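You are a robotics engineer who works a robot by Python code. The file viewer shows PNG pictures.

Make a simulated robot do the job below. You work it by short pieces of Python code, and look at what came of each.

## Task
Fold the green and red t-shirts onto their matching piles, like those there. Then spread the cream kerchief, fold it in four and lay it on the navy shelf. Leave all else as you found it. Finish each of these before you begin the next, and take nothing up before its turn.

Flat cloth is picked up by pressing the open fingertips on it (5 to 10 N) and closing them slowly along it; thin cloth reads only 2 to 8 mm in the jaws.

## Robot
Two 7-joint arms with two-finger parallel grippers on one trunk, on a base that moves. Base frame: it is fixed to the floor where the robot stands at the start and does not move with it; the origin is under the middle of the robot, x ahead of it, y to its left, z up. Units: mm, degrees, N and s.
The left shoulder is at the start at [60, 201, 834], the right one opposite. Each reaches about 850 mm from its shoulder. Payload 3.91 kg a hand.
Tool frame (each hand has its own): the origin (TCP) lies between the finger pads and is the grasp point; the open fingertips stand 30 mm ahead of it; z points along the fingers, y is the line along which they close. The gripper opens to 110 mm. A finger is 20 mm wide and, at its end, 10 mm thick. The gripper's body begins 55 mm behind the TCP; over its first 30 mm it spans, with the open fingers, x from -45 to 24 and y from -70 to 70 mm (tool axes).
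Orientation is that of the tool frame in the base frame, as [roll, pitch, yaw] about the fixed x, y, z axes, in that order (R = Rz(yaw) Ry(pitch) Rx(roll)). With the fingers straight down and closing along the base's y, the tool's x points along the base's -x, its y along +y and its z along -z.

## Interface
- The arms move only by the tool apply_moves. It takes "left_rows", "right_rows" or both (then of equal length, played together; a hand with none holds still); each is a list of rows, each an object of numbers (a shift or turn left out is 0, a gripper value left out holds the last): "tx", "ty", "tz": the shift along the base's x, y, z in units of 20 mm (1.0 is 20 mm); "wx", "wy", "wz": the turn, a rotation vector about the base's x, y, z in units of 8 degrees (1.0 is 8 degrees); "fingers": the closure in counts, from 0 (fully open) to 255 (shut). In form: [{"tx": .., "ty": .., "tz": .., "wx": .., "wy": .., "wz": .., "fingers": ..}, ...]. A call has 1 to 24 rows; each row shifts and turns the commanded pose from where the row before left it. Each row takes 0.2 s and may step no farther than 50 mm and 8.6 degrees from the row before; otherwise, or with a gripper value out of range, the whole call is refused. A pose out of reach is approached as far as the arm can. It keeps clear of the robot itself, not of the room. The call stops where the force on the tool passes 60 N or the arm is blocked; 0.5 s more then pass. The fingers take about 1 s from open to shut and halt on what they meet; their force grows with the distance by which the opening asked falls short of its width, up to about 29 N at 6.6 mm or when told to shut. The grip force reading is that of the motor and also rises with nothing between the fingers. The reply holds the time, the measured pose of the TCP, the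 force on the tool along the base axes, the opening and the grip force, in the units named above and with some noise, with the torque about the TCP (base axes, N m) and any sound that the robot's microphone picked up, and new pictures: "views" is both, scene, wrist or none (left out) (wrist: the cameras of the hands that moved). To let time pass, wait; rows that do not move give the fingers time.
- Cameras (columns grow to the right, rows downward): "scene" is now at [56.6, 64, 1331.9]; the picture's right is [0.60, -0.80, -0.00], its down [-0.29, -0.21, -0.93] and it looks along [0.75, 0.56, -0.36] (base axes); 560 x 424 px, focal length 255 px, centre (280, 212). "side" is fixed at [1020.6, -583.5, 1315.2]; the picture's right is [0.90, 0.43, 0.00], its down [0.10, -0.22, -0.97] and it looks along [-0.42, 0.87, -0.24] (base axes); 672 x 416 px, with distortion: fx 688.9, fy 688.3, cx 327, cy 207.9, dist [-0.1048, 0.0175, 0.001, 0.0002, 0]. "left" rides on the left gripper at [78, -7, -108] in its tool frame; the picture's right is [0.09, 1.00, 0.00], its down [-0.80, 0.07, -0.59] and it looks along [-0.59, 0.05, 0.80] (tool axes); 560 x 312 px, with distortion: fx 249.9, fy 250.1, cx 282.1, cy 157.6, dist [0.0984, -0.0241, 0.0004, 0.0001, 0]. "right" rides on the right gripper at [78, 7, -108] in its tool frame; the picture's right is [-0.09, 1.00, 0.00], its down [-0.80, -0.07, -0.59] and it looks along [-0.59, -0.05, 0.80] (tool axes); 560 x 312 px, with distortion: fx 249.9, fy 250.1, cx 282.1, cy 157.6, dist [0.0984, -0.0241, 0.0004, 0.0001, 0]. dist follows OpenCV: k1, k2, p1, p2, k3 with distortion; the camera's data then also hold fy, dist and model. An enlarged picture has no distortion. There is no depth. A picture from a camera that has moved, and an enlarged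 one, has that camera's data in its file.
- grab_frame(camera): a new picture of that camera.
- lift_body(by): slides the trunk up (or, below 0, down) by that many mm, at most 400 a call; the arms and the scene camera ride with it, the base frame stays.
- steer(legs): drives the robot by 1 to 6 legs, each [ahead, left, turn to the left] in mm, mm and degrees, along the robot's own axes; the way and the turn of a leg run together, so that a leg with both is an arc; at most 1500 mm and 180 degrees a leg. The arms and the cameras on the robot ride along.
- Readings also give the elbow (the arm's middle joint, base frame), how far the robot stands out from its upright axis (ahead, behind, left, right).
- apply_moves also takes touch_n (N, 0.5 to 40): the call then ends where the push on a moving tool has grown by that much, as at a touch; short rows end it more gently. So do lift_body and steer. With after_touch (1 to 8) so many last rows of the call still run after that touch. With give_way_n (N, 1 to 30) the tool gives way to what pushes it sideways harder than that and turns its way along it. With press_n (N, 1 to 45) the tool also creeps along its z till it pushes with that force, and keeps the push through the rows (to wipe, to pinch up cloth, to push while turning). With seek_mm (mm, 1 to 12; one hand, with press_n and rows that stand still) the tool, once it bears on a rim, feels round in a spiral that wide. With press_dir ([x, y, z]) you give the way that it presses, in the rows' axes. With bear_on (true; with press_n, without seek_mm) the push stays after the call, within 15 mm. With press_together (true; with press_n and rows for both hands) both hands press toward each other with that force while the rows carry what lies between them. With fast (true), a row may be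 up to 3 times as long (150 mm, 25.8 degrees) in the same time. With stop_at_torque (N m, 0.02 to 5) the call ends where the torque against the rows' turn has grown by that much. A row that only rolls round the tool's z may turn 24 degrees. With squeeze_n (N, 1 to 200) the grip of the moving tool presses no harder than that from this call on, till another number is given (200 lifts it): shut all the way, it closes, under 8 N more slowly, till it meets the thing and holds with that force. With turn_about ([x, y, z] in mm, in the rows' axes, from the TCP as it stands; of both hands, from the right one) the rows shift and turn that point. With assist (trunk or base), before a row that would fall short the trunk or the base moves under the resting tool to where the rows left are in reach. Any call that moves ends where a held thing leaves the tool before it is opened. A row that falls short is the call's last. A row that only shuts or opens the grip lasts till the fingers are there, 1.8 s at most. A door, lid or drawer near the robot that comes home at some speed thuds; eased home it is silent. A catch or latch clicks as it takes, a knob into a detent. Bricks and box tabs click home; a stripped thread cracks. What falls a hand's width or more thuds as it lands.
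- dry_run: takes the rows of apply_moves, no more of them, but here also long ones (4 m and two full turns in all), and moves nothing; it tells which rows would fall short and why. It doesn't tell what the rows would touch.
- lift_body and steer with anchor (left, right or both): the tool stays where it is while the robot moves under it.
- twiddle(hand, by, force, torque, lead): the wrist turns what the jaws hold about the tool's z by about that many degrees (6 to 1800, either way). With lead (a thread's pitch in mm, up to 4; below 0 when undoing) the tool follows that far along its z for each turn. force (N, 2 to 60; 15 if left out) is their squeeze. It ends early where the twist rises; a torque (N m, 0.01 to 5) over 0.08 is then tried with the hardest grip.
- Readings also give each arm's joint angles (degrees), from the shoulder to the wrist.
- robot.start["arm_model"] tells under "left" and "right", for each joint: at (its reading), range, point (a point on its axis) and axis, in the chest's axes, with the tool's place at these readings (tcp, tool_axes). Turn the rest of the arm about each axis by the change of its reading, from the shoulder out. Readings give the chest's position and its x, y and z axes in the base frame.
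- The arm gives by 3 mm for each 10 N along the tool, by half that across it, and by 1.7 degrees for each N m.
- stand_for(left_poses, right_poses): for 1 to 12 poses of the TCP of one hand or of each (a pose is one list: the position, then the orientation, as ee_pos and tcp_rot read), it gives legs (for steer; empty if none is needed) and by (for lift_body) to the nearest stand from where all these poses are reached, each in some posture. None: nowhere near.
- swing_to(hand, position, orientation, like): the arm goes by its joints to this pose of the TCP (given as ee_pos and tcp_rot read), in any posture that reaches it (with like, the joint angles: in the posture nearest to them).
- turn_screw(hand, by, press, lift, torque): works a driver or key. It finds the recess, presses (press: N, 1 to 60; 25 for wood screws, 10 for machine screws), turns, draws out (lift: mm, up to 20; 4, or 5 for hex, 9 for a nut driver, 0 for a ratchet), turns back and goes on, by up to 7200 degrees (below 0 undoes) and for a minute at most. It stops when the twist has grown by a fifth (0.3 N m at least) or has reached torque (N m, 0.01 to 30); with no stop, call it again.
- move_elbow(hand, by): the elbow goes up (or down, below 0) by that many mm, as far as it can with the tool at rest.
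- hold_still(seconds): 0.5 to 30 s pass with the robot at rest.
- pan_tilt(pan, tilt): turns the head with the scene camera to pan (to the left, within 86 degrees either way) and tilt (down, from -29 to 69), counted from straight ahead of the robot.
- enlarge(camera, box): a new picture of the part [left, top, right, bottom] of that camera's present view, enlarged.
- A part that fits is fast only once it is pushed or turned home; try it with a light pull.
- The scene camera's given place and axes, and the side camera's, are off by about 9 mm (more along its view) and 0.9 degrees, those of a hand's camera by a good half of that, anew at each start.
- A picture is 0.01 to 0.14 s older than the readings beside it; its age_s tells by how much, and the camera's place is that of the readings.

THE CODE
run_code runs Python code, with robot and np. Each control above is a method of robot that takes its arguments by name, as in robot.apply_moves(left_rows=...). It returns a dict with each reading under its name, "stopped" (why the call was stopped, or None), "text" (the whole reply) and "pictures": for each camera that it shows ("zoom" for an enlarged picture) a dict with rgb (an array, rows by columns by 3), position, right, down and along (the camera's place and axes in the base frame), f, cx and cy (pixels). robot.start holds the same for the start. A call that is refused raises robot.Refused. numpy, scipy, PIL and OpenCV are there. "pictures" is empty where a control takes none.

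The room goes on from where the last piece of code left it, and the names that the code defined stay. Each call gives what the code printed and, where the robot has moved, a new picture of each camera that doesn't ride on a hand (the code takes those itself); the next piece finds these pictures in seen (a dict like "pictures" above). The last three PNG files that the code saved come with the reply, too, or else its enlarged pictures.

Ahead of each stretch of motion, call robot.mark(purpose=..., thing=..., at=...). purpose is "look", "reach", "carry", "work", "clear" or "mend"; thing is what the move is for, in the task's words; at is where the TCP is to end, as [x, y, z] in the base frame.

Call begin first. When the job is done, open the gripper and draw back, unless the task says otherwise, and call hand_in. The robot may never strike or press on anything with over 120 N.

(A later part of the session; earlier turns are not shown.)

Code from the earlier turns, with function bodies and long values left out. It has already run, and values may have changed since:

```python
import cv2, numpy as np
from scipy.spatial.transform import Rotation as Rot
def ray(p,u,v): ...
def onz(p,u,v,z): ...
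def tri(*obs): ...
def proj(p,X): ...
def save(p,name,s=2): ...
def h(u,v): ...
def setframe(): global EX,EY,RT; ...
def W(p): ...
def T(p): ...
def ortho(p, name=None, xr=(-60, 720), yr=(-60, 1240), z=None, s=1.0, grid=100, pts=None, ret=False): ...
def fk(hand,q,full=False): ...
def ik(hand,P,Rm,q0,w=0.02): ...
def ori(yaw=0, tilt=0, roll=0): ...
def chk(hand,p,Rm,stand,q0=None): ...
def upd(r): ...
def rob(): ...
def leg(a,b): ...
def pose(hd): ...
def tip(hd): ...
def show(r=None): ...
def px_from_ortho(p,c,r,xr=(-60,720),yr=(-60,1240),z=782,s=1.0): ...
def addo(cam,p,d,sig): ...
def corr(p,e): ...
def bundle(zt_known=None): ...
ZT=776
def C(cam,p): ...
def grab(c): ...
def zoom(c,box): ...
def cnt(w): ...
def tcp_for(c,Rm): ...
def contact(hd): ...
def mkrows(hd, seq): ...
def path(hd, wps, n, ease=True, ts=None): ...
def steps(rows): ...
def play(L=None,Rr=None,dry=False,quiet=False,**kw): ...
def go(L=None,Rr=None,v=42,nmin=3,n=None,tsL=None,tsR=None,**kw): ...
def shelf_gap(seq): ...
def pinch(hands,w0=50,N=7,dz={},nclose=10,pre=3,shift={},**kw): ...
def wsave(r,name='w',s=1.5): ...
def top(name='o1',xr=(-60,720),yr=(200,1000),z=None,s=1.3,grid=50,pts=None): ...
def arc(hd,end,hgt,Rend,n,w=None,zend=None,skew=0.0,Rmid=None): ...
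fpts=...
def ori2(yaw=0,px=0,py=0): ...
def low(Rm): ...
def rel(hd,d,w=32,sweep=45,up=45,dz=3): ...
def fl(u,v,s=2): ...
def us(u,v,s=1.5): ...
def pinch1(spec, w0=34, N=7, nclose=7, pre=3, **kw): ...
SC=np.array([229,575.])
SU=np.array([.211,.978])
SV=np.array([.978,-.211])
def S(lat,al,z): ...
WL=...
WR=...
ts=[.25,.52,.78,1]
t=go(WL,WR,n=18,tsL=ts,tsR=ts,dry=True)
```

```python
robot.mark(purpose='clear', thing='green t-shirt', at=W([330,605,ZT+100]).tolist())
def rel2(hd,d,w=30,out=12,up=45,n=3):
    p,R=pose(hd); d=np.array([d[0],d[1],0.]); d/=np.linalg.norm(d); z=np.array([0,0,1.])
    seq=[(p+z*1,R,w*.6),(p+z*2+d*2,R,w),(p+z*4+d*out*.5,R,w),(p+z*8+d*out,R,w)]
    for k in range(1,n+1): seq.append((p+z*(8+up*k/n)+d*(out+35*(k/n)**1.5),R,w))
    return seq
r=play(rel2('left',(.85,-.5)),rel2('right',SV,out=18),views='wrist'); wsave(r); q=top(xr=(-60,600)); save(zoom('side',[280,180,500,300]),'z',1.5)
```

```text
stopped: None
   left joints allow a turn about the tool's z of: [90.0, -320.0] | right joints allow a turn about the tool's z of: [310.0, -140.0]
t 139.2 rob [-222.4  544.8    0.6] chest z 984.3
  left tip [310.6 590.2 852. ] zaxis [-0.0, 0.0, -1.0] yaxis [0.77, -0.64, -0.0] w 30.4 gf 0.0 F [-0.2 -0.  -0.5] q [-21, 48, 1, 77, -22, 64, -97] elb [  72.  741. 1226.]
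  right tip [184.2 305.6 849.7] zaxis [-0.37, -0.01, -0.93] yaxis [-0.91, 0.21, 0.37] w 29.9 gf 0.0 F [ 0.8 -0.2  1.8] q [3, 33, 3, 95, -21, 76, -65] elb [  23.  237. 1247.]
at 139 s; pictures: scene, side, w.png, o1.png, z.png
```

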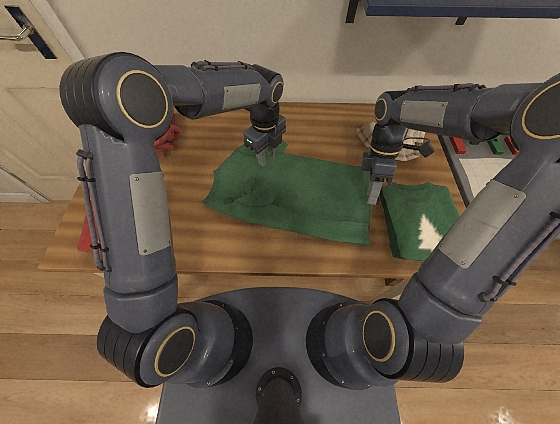

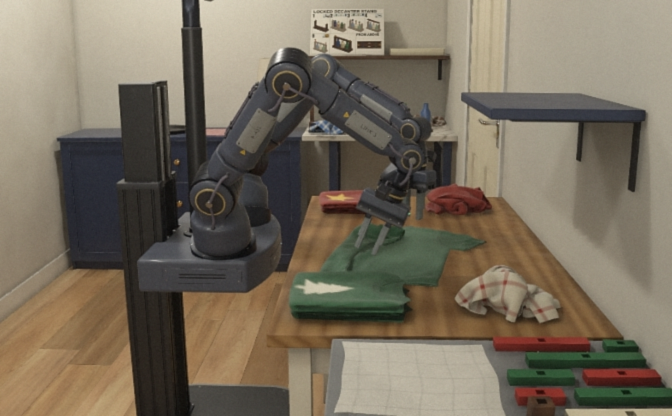

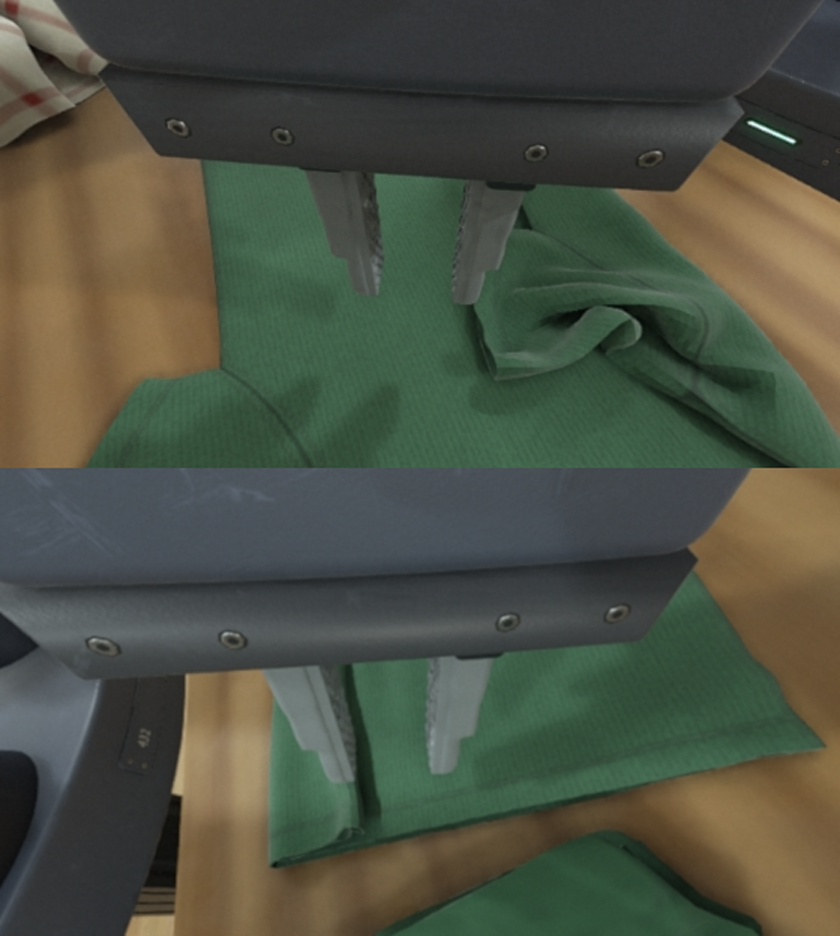

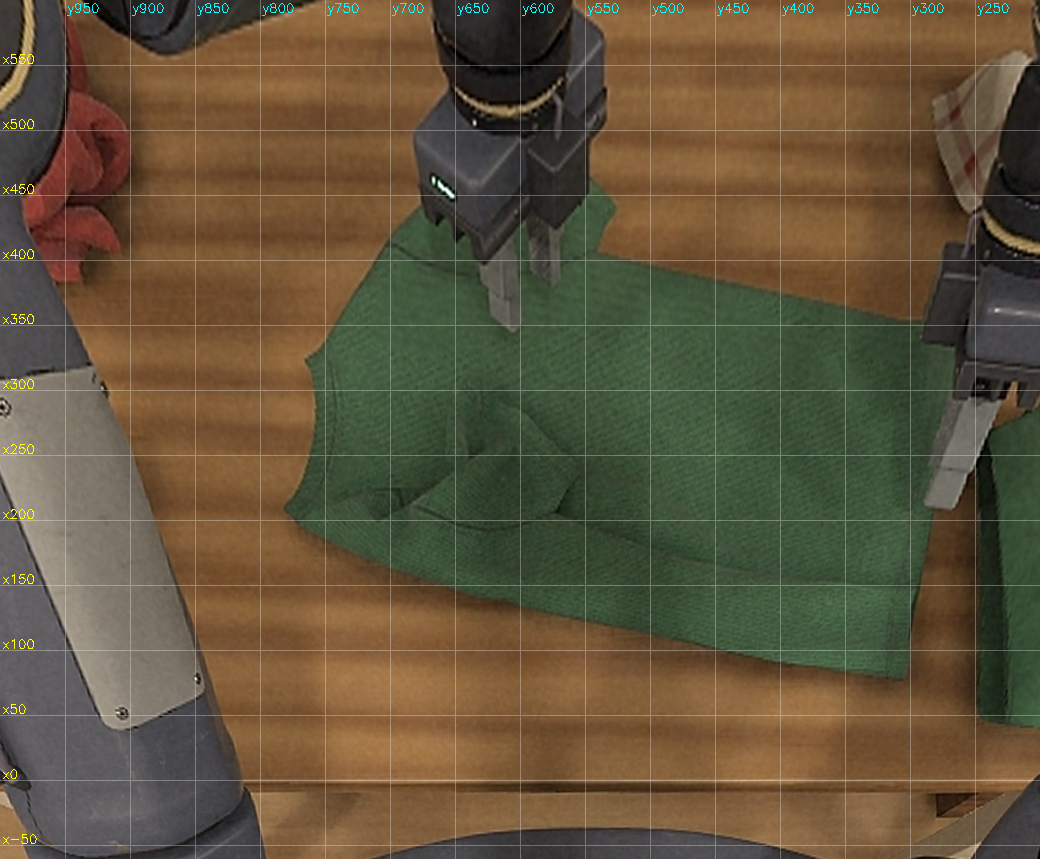

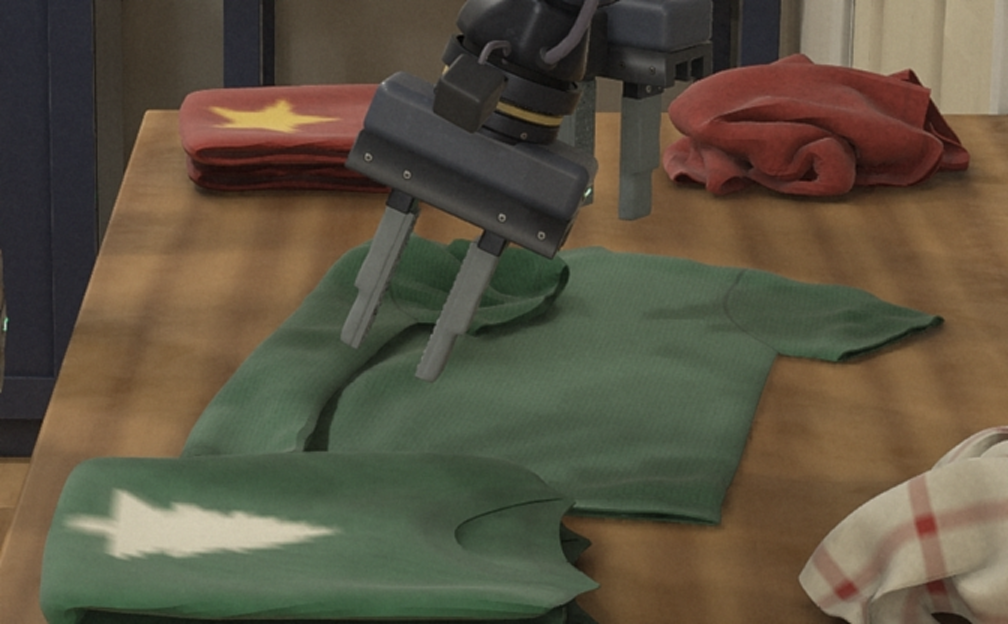

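```python
zs_=zoom('side',[130,200,310,310]); save(zs_,'z',1.5)
pf=grab('scene')
for zp in (800,815,830,845):
    a=T(onz(pf,280,287,zp)); b=T(onz(pf,399,423,zp)); c=T(onz(pf,157,423,zp))
    print(zp,'front',a,'right',b,'left',c,'side px of right edge',proj(zs_,W(b))[0]*1.5,'front',proj(zs_,W(a))[0]*1.5, 'bottom-75',proj(zs_,W(b-[0,0,75]))[0]*1.5)
```

```text
800 front [-41.6 544.6 800. ] right [-295.2  310.9  800. ] left [-302.7  776.1  800. ] side px of right edge [166.5 373.4] front [833.8 221.9] bottom-75 [177.7 541.2]
815 front [-45.  544.6 815. ] right [-292.5  316.5  815. ] left [-299.9  770.6  815. ] side px of right edge [174.3 335.3] front [825.9 191.5] bottom-75 [185.4 503.3]
830 front [-48.5 544.7 830. ] right [-289.9  322.2  830. ] left [-297.1  765.   830. ] side px of right edge [182.1 297.3] front [818. 161.] bottom-75 [193.1 465.5]
845 front [-51.9 544.7 845. ] right [-287.2  327.8  845. ] left [-294.2  759.5  845. ] side px of right edge [189.9 259.3] front [810.1 130.4] bottom-75 [200.8 427.8]
at 139 s; pictures: z.png
```

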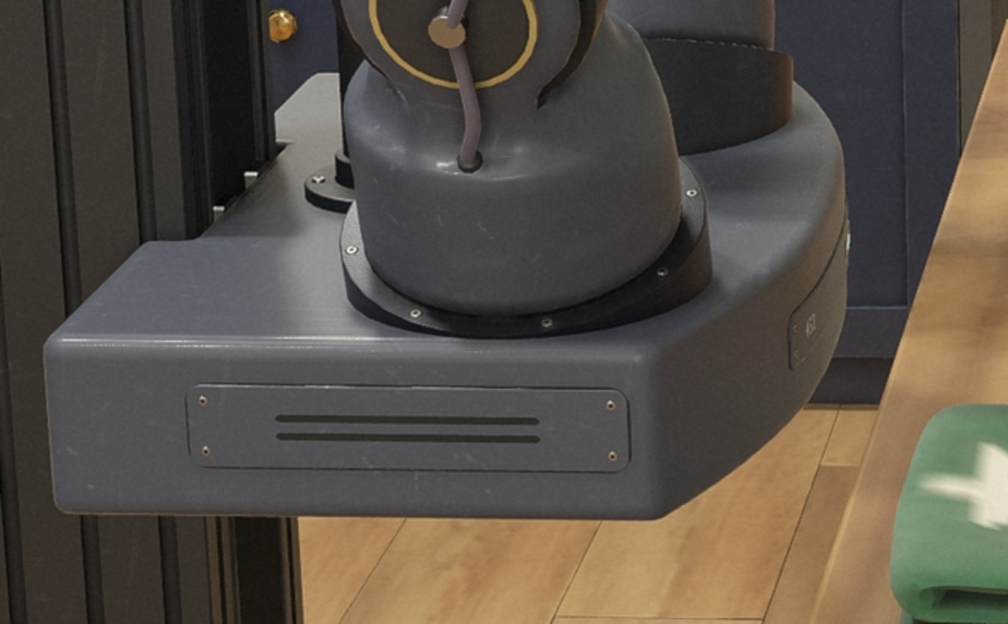

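```python
robot.mark(purpose='reach', thing='green t-shirt, far sleeve tip and hem corner', at=W([493,606,820]).tolist())
r=upd(robot.steer(legs=[leg(rob(),[-199,465,0])])); show(r)
RL=ori2(-100,0); RR=ori2(78,0)
gl=np.array([492,606,780.]); gr=np.array([*S(181.5-22,-291+16,0)[:2],780.]); print(gr)
WL=[(gl+[-40,-15,50],ori2(-105,0),32),(gl+[0,0,14],RL,32)]
WR=[(gr+[-25,-8,55],ori2(78,-4),32),(gr+[0,0,14],RR,32)]
print(shelf_gap(path('right',WR,10)))
t=go(WL,WR,v=30,dry=True)
if 'every row' in t:
    r=go(WL,WR,v=30,views='wrist'); wsave(r)
    PL,PR=C('left',r['pictures']['left']),C('right',r['pictures']['right'])
    def near(hd,P,name,z=783,R=80):
        c=tip(hd); ortho(P,name,xr=(c[0]-R,c[0]+R),yr=(c[1]-R,c[1]+R),z=z,s=320/R,grid=20,pts=fpts(hd))
    near('left',PL,'o1'); near('right',PR,'o2')
```

```text
stopped: None
t 140.6 rob [-199.2  465.    -0.1] chest z 984.3
  left tip [333.8 504.3 852.3] zaxis [-0.0, 0.0, -1.0] yaxis [0.76, -0.65, -0.0] w 30.4 gf 0.2 F [-0.  -0.3 -0.1] q [-21, 48, 1, 77, -22, 64, -97] elb [  97.  657. 1226.]
  right tip [204.2 221.  849.3] zaxis [-0.37, -0.0, -0.93] yaxis [-0.91, 0.22, 0.37] w 29.9 gf 0.0 F [ 1.  -0.4  2.1] q [3, 33, 3, 95, -21, 76, -65] elb [  42.  155. 1247.]
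[327.  272.4 780. ]
63
{'left_rows': [27.5, 4.9], 'right_rows': [19.2, 3.7]}
every row is in reach
stopped: None
   left joints allow a turn about the tool's z of: [80.0, -270.0] | right joints allow a turn about the tool's z of: [290.0, -130.0]
t 142.9 rob [-199.2  465.    -0.1] chest z 984.3
  left tip [491.6 607.1 793.5] zaxis [0.0, 0.0, -1.0] yaxis [0.98, -0.18, 0.0] w 30.4 gf 0.1 F [-0.2 -0.3  0.1] q [-7, 75, -4, 27, -16, 80, -91] elb [ 184.  657. 1081.]
  right tip [326.4 273.3 793.9] zaxis [0.0, 0.0, -1.0] yaxis [-0.98, 0.21, -0.0] w 33.0 gf 0.0 F [-0.2 -0.2  0.2] q [-1, 43, 3, 88, -28, 53, -57] elb [  90.  183. 1218.]
at 143 s; pictures: scene, side, w.png, o1.png, o2.png
```

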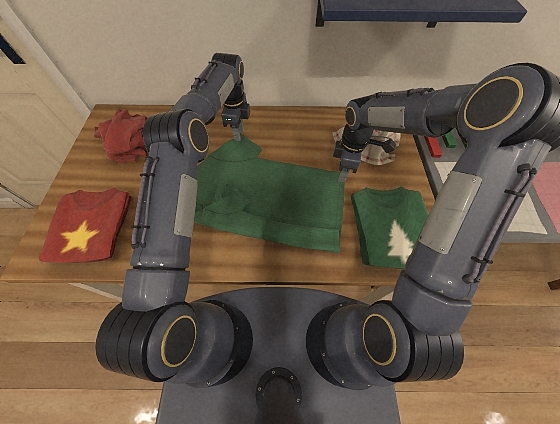

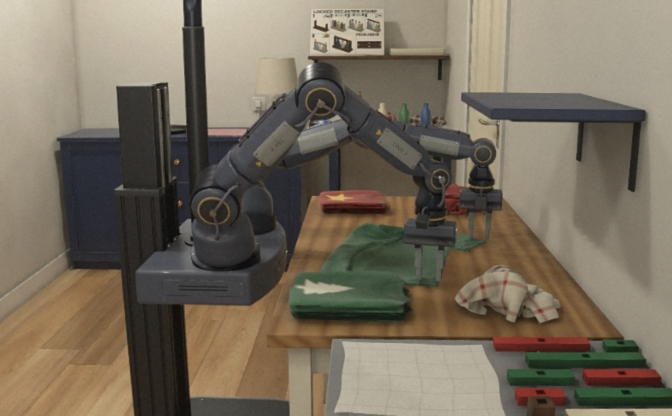

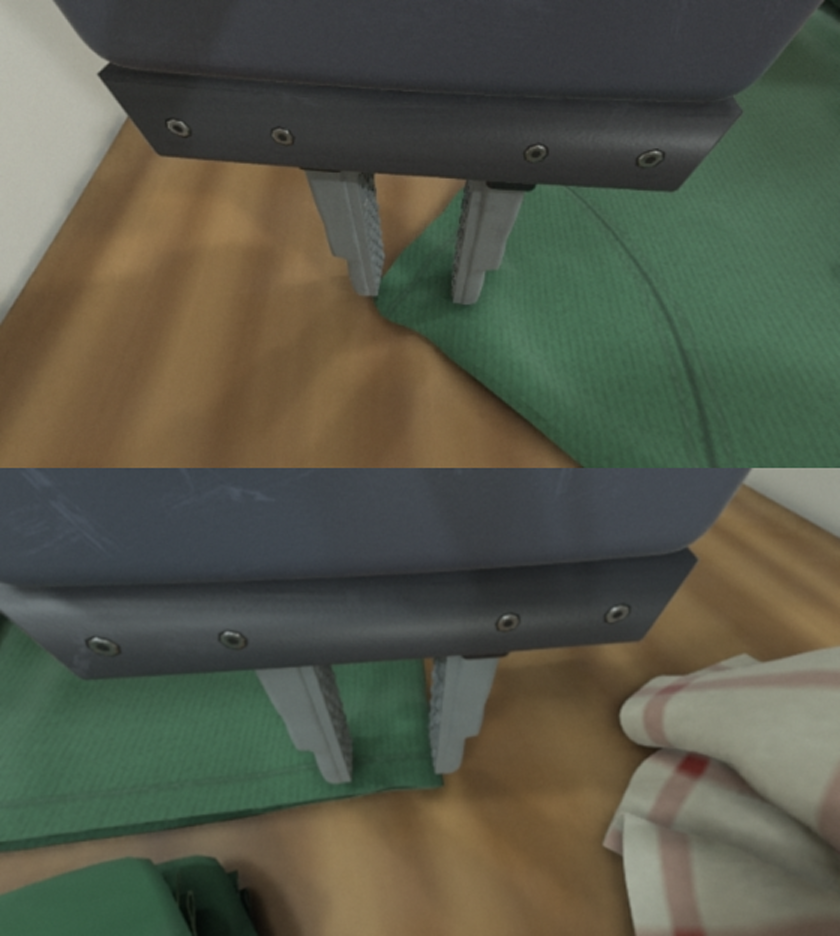

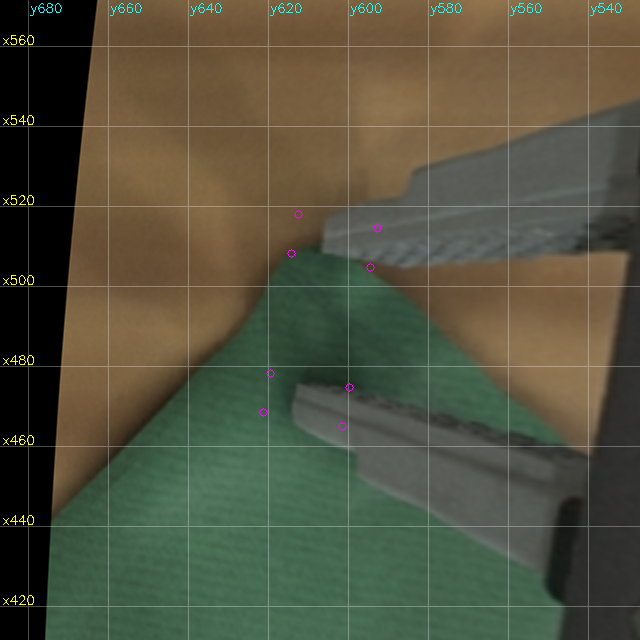

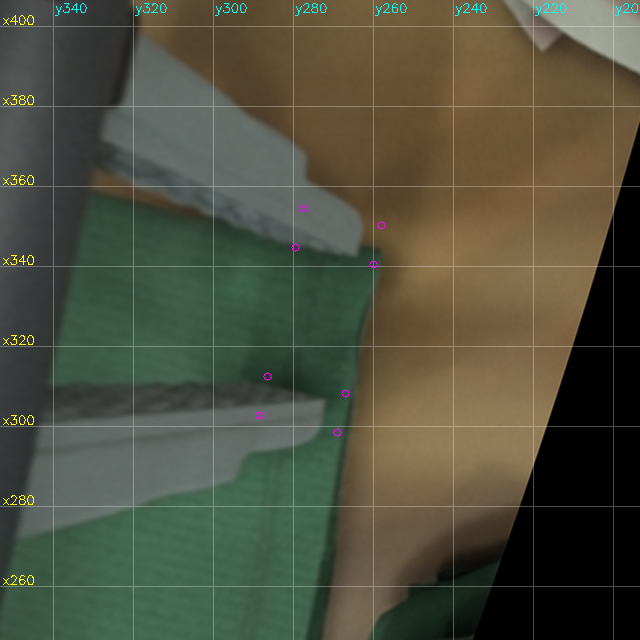

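```python
r=pinch1({'left':((-4.5,0.5,-10),(-12.5,2.3)),'right':((-0.5,3,-10),(-13,2.8))},w0=dict(left=31,right=33),N=6); wsave(r)
save(zoom('side',[400,215,500,295]),'z',1.5); q=top(xr=(-60,600),pts=[S(l,a,0) for l in(-95,95) for a in(-290,-150,0,190)])
```

```text
stopped: None
   left joints allow a turn about the tool's z of: [90.0, -280.0] | right joints allow a turn about the tool's z of: [290.0, -130.0]
t 146.5 rob [-199.2  465.    -0.1] chest z 984.3
  left tip [475.4 609.3 782.7] zaxis [0.0, -0.0, -1.0] yaxis [0.98, -0.17, 0.0] w 3.4 gf 10.7 F [ 1.4 -0.3  5.2] q [-7, 71, -4, 38, -17, 74, -89] elb [ 177.  666. 1103.]
  right tip [314.6 279.2 782.2] zaxis [0.0, -0.0, -1.0] yaxis [-0.98, 0.21, -0.0] w 3.9 gf 28.3 F [ 0.8 -0.5  7.2] q [-2, 43, 2, 92, -29, 50, -55] elb [  91.  187. 1218.]
at 147 s; pictures: scene, side, w.png, z.png, o1.png
```

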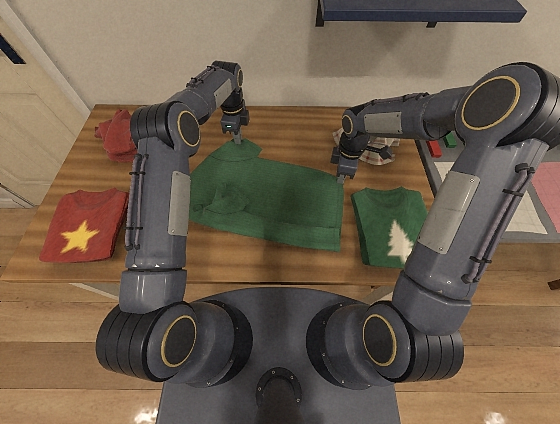

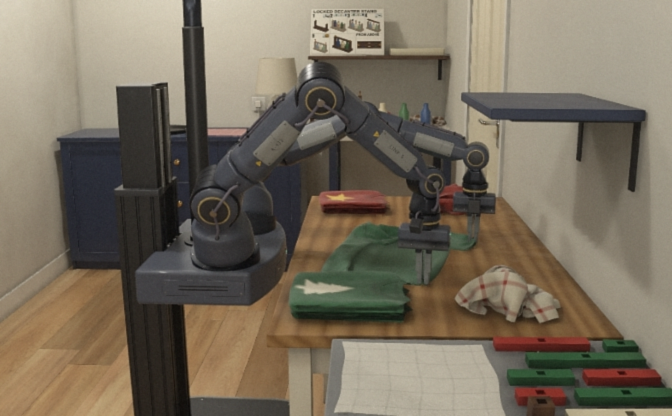

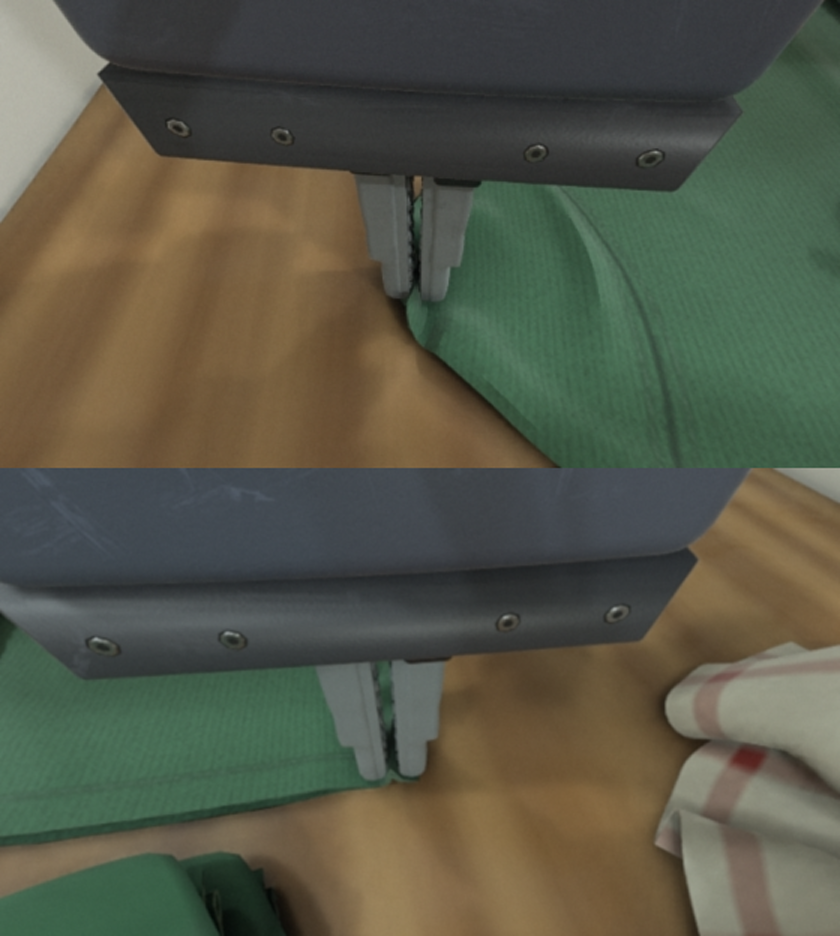

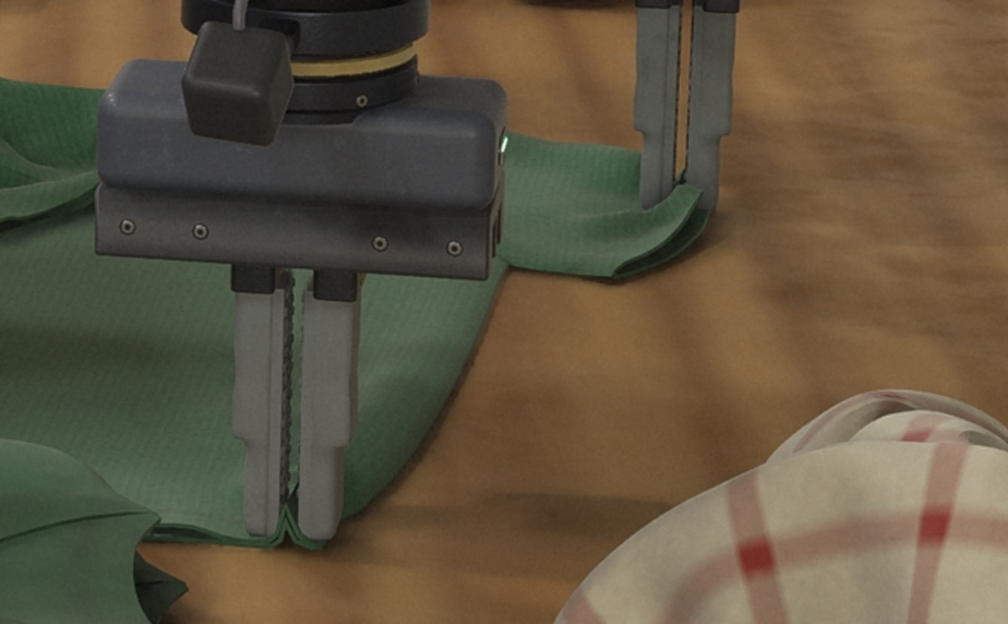

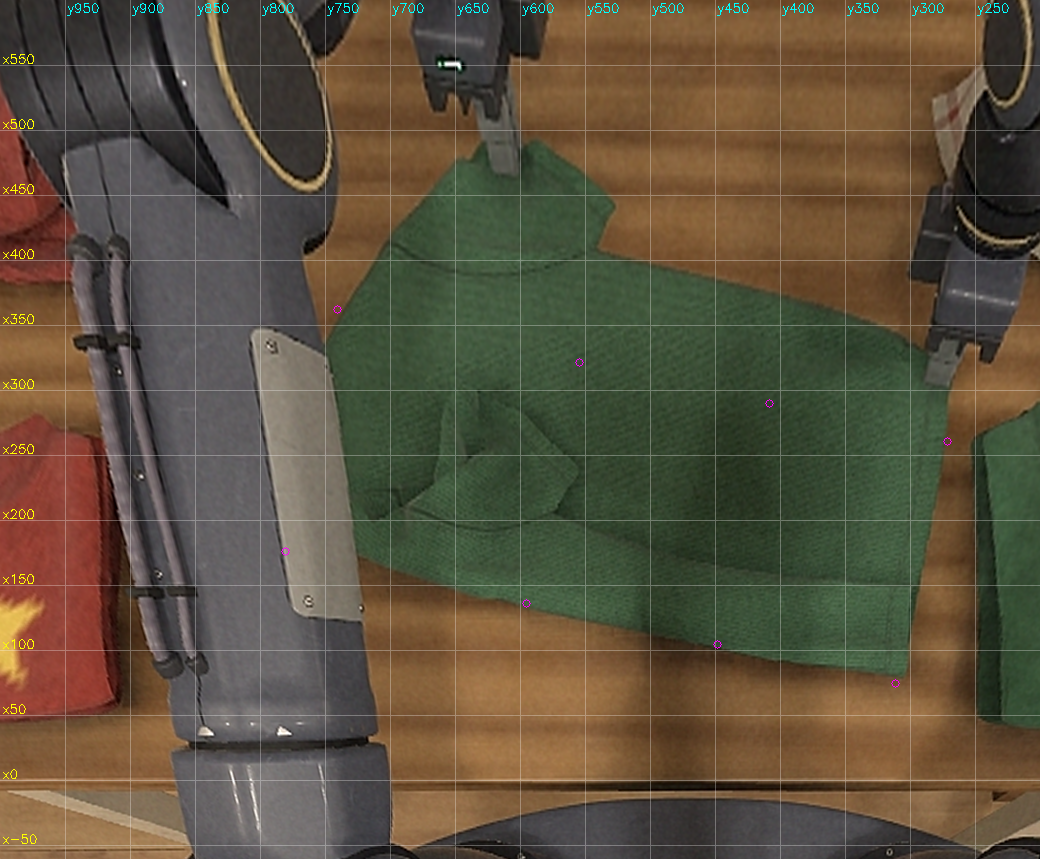

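```python
WL=[(S(190,86,76),ori2(-100,3),None),(S(99,87,118),ori2(-101,8),None),(S(22,88,86),ori2(-102,12),None),(S(-18,88,34),ori2(-103,14),None)]
WR=[(S(132,-271,28),ori2(78,4),None),(S(98,-271,44),ori2(78,10),None),(S(66,-271,34),ori2(78,14),None),(S(51,-271,17),ori2(78,16),None)]
ts=[.25,.52,.78,1]
t=go(WL,WR,n=17,tsL=ts,tsR=ts,dry=True)
if 'every row' in t:
    robot.mark(purpose='work', thing='green t-shirt, fold far side in', at=W(S(-18,88,64)).tolist())
    r=go(WL,WR,n=17,tsL=ts,tsR=ts,views='wrist'); wsave(r); q=top(xr=(-60,600),pts=[S(l,a,0) for l in(-95,95) for a in(-290,-150,0,190)]); save(zoom('side',[280,180,500,300]),'z',1.5)
```

```text
{'left_rows': [29.8, 1.4], 'right_rows': [11.9, 1.6]}
every row is in reach
stopped: None
   left joints allow a turn about the tool's z of: [120.0, -330.0] | right joints allow a turn about the tool's z of: [310.0, -160.0]
t 150.4 rob [-199.2  465.    -0.1] chest z 984.3
  left tip [228.8 665.1 810.8] zaxis [0.24, 0.0, -0.97] yaxis [0.95, -0.22, 0.23] w 3.1 gf 11.0 F [ 0.1 -0.1  0. ] q [-15, 24, -14, 122, -37, 25, -70] elb [  -6.  737. 1287.]
  right tip [219.9 299.8 794.6] zaxis [0.27, 0.0, -0.96] yaxis [-0.94, 0.21, -0.27] w 3.9 gf 29.3 F [-0.4 -0.  -1.3] q [-19, 28, -11, 125, -51, 21, -25] elb [   9.  208. 1282.]
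at 150 s; pictures: scene, side, w.png, o1.png, z.png
```

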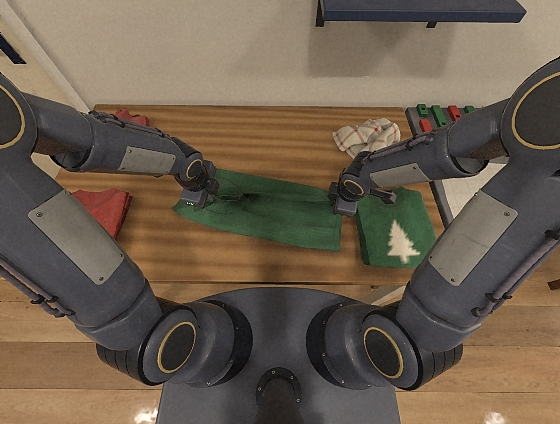

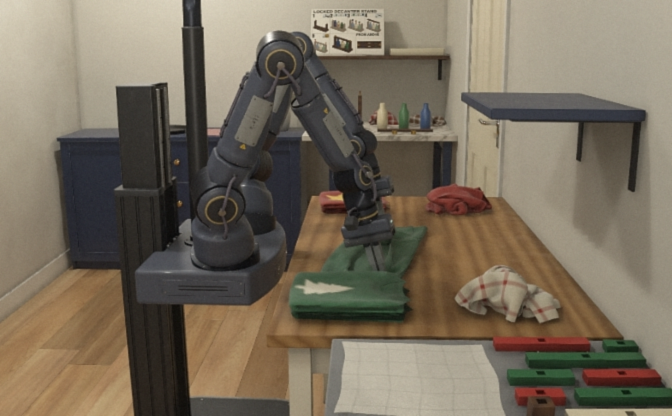

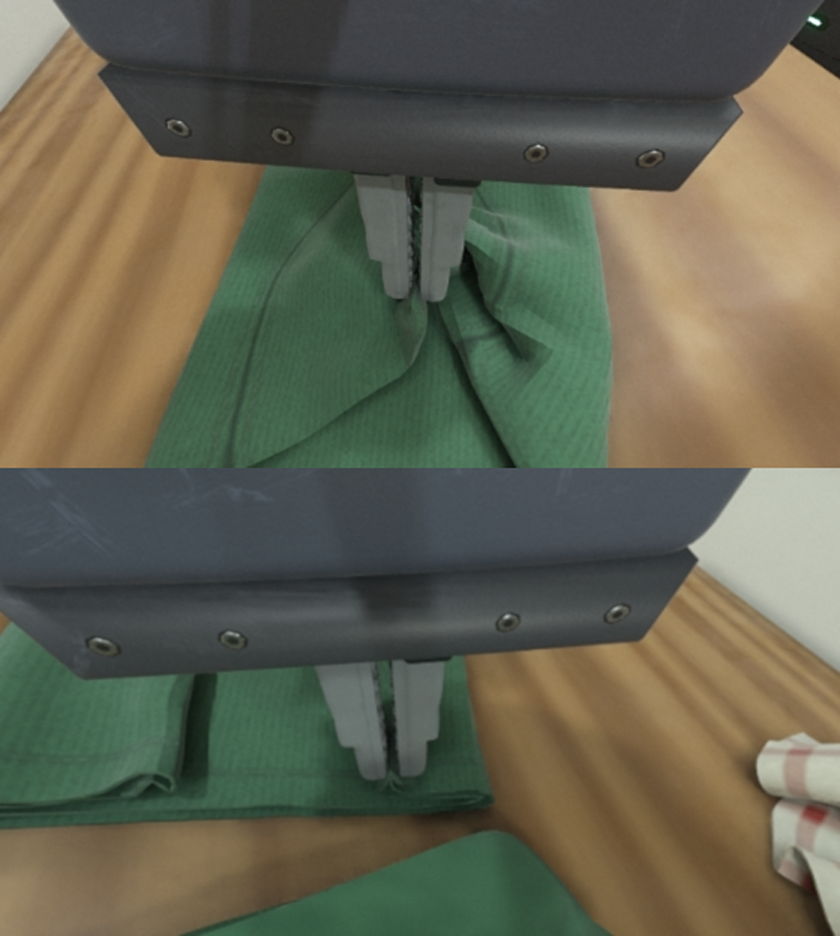

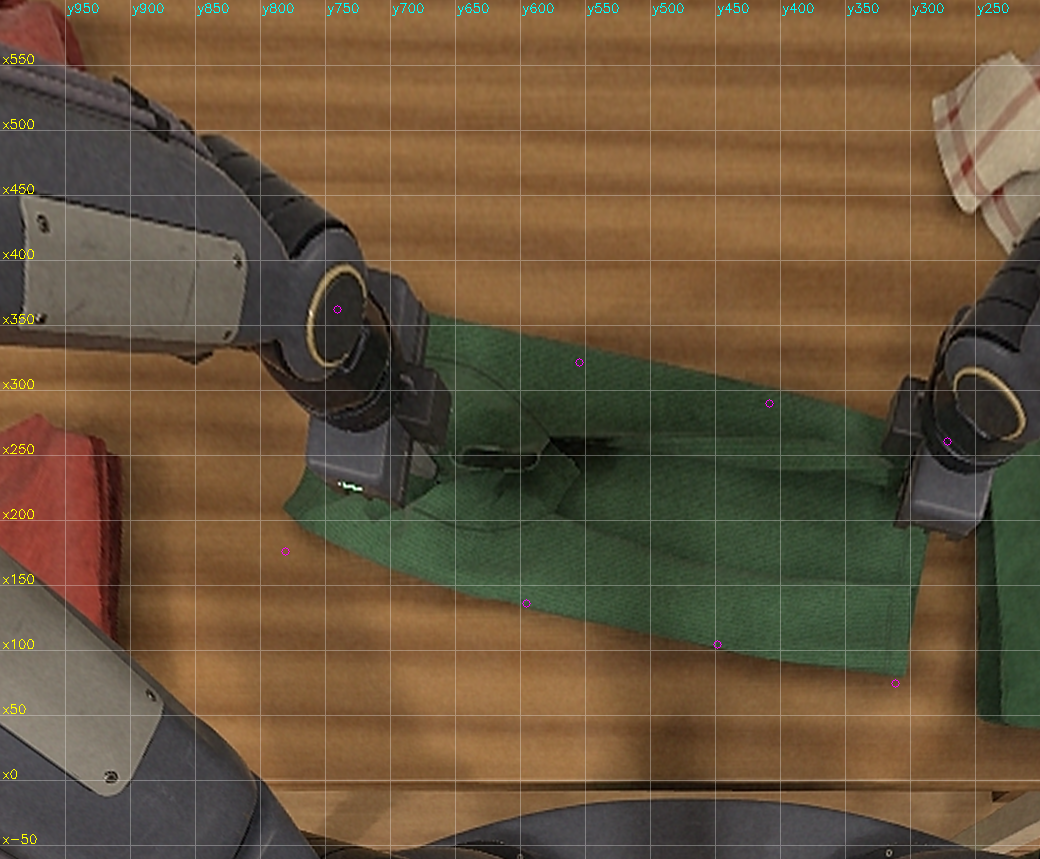

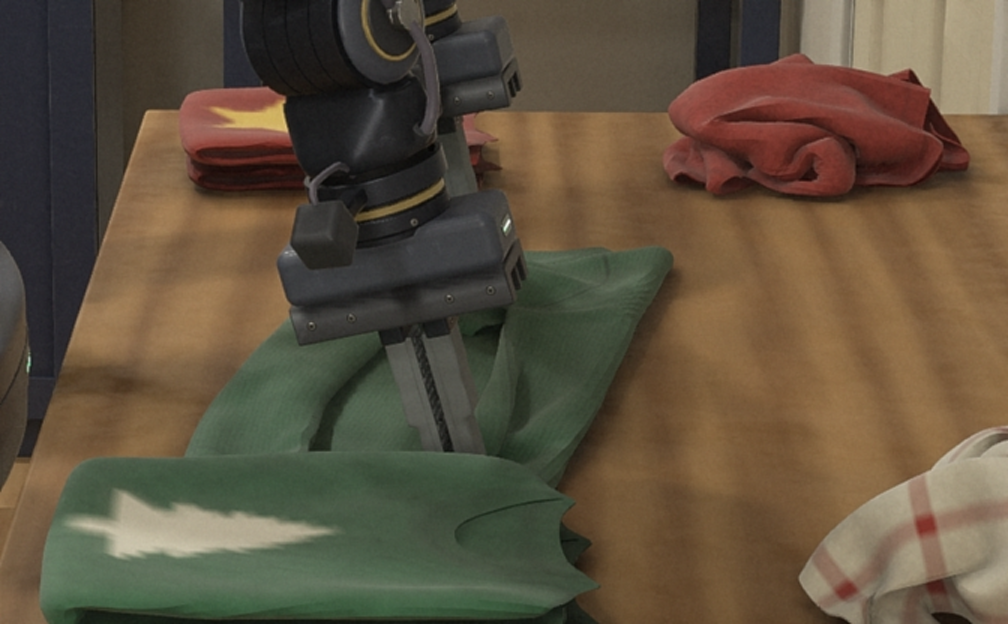

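```python
def relseq(hd,pre,d,w=28,out=22,up=45,rise=6,n=3,lead=2):
    p,R=pose(hd); d=np.array([d[0],d[1],0.]); d/=np.linalg.norm(d); z=np.array([0,0,1.]); pre=np.array(pre,float)
    seq=[(p+pre*k/lead,R,None) for k in range(1,lead+1)]; p=p+pre
    seq+=[(p,R,w*.6),(p+z*1+d*2,R,w),(p+z*rise*.4+d*out*.35,R,w),(p+z*rise*.7+d*out*.7,R,w),(p+z*rise+d*out,R,w)]
    for k in range(1,n+1): seq.append((p+z*(rise+up*k/n)+d*(out+20*(k/n)),R,w))
    return seq
robot.mark(purpose='clear', thing='green t-shirt', at=W([175,675,ZT+115]).tolist())
r=play(relseq('left',[-13,2.7,0],-SV,out=24,rise=8),relseq('right',[-5,1,0],-SV,out=30,rise=3),views='wrist'); wsave(r); q=top(xr=(-60,600),pts=[S(l,a,0) for l in(-95,95) for a in(-290,-150,0,190)],z=788); save(zoom('side',[280,180,500,300]),'z',1.5)
```

```text
stopped: None
   left joints allow a turn about the tool's z of: [100.0, -340.0] | right joints allow a turn about the tool's z of: [300.0, -160.0]
t 157.7 rob [-199.2  465.    -0.1] chest z 984.3
  left tip [172.4 677.7 864. ] zaxis [0.24, 0.0, -0.97] yaxis [0.95, -0.23, 0.23] w 28.1 gf 0.0 F [ 0.2  0.  -0.5] q [-17, 8, -12, 130, -35, 35, -72] elb [ -96.  768. 1304.]
  right tip [166.4 310.8 842.8] zaxis [0.27, 0.0, -0.96] yaxis [-0.94, 0.21, -0.27] w 27.8 gf 0.0 F [-1.  -0.2 -1.5] q [-24, 15, -8, 133, -45, 30, -25] elb [ -62.  185. 1304.]
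at 158 s; pictures: scene, side, w.png, o1.png, z.png
```

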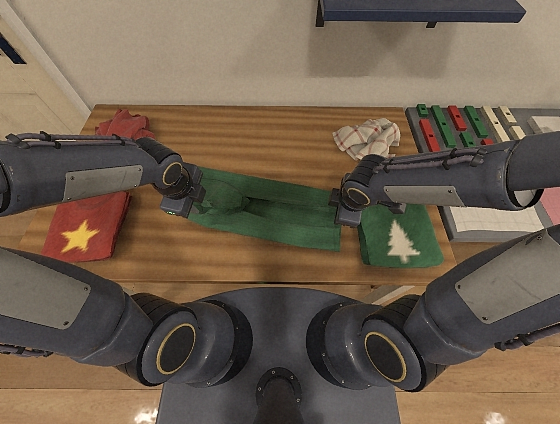

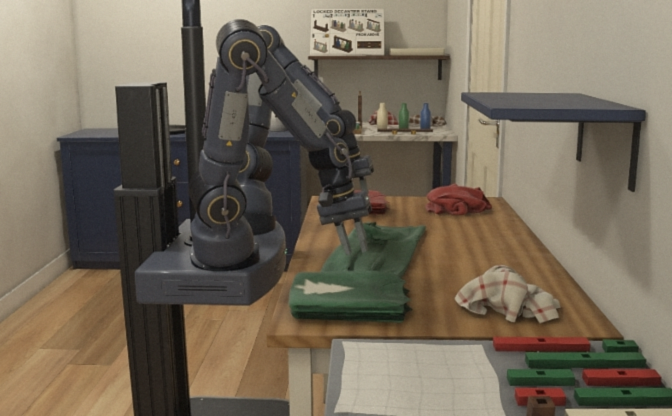

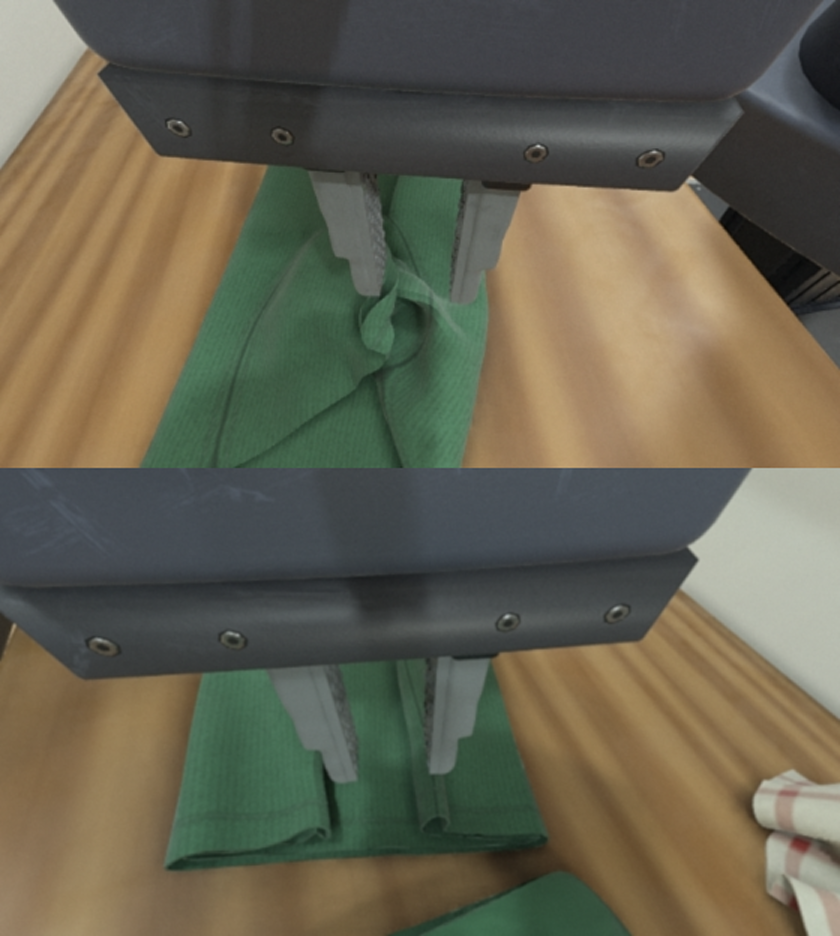

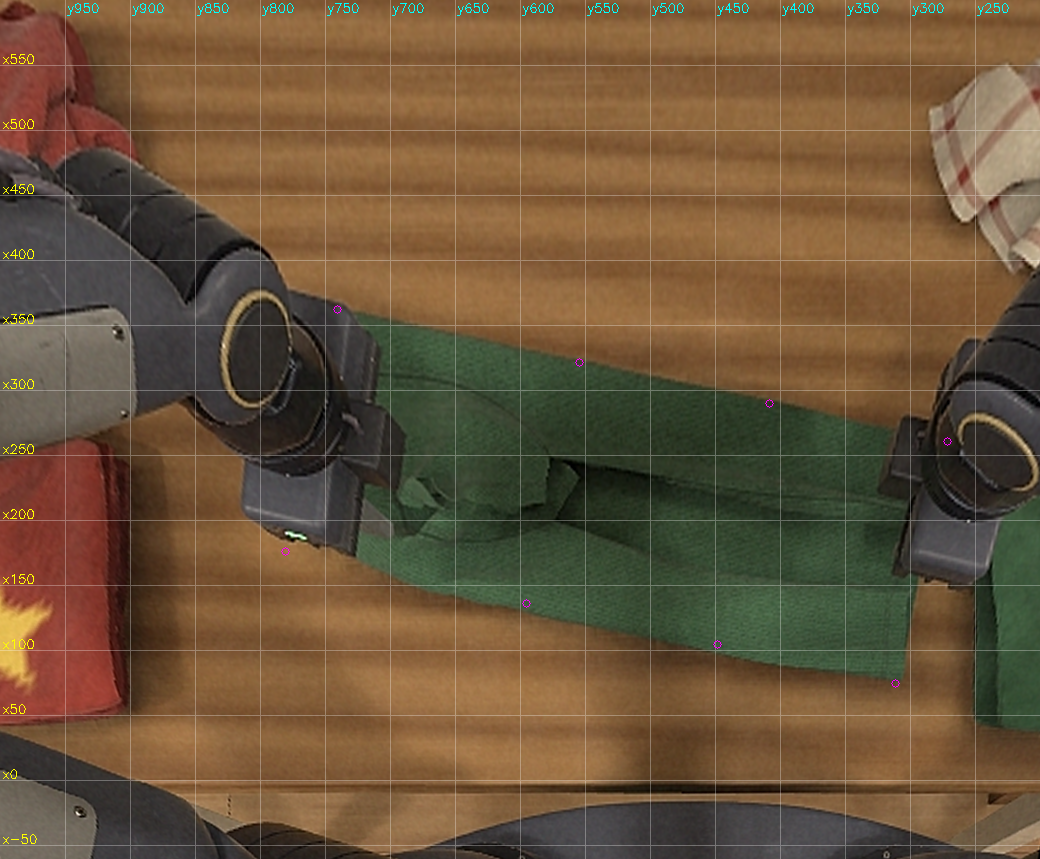

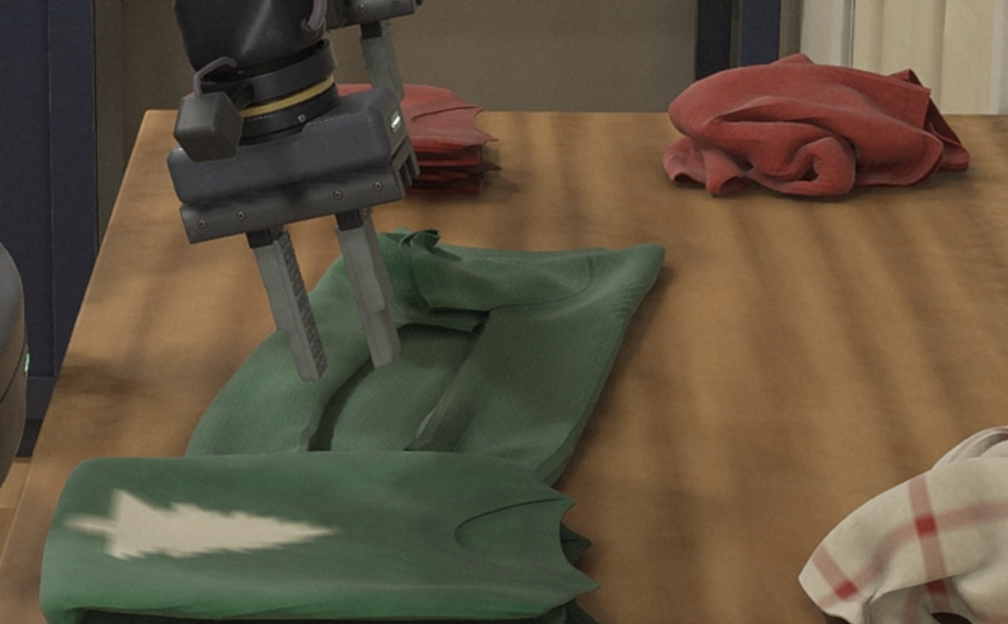

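```python
def oriS(yaw,pv=0,pu=0):
    # lean: fingers point toward +SV by pv and toward +SU by pu
    u=np.r_[SU,0]; v=np.r_[SV,0]
    return Rot.from_rotvec(v*np.radians(pu)).as_matrix()@Rot.from_rotvec(-u*np.radians(pv)).as_matrix()@ori(yaw)
def longdry(L,Rr):
    f=lambda ws:[(tcp_for(c,R),R,w) for c,R,w in ws]
    a={}
    if L: a['left_rows']=mkrows('left',f(L))
    if Rr: a['right_rows']=mkrows('right',f(Rr))
    print(robot.dry_run(**a)['text'])
fold=[(178,2,0),(120,130,5),(-45,215,12),(-190,140,20),(-262,30,25)]
print('B: left far, right near')
L=[(S(60,120,70),oriS(-150,-5),34)]+[(S(72,a,z),oriS(-192,-12,pu),34) for a,z,pu in fold]
Rr=[(S(-55,-50,70),oriS(30,5),34)]+[(S(-55,a,z),oriS(-12,8,pu),34) for a,z,pu in fold]
longdry(L,Rr)
print('A: left near, right far')
L=[(S(-55,170,70),oriS(-50,10),34)]+[(S(-55,a,z),oriS(-12,8,pu),34) for a,z,pu in fold]
Rr=[(S(72,-50,70),oriS(130,-5),34)]+[(S(72,a,z),oriS(168,-12,pu),34) for a,z,pu in fold]
longdry(L,Rr)
```

```text
B: left far, right near
left hand would fall short: row 4 (row 4: the arm would meet the other arm; short by 37.0 mm and 1.0 degrees; another posture of the arm reaches the last pose; with assist the robot looks for a place from which the rows are in reach)
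right hand would fall short: row 3, 4 (row 3: the arm would meet the other arm; short by 99.0 mm and 3.0 degrees; another posture of the arm reaches the last pose; with assist the robot looks for a place from which the rows are in reach)
A: left near, right far
right hand would fall short: row 2, 3 (row 2: joint 4 at its end (1 is at the shoulder); short by 56.0 mm and 9.0 degrees; another posture of the arm reaches the last pose; with assist the robot looks for a place from which the rows are in reach)
at 158 s; pictures: scene, side
```

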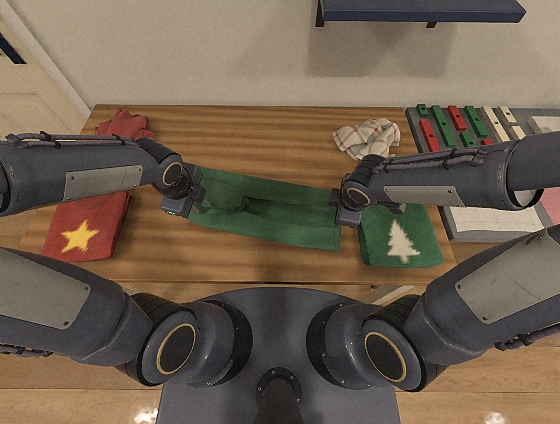

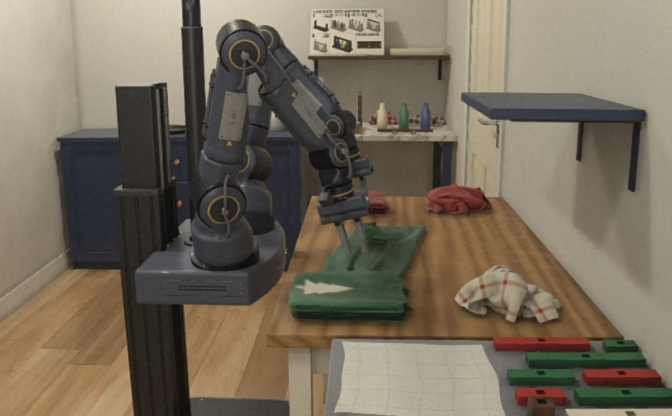

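```python
for dy,lean in ((60,-5),(90,-8),(120,-10)):
    o=np.array([0,-dy,0]); print('dy',dy,lean)
    L=[(S(-55,190,70)+o,oriS(-50,10),34)]+[(S(-55,a,z)+o,oriS(-12,8,pu),34) for a,z,pu in fold]
    Rr=[(S(72,-50,70)+o,oriS(130,-5),34)]+[(S(72,a,z)+o,oriS(168,lean,pu),34) for a,z,pu in fold]
    longdry(L,Rr)
```

```text
dy 60 -5
every row is in reach
dy 90 -8
every row is in reach
dy 120 -10
every row is in reach
at 158 s; pictures: scene, side
```

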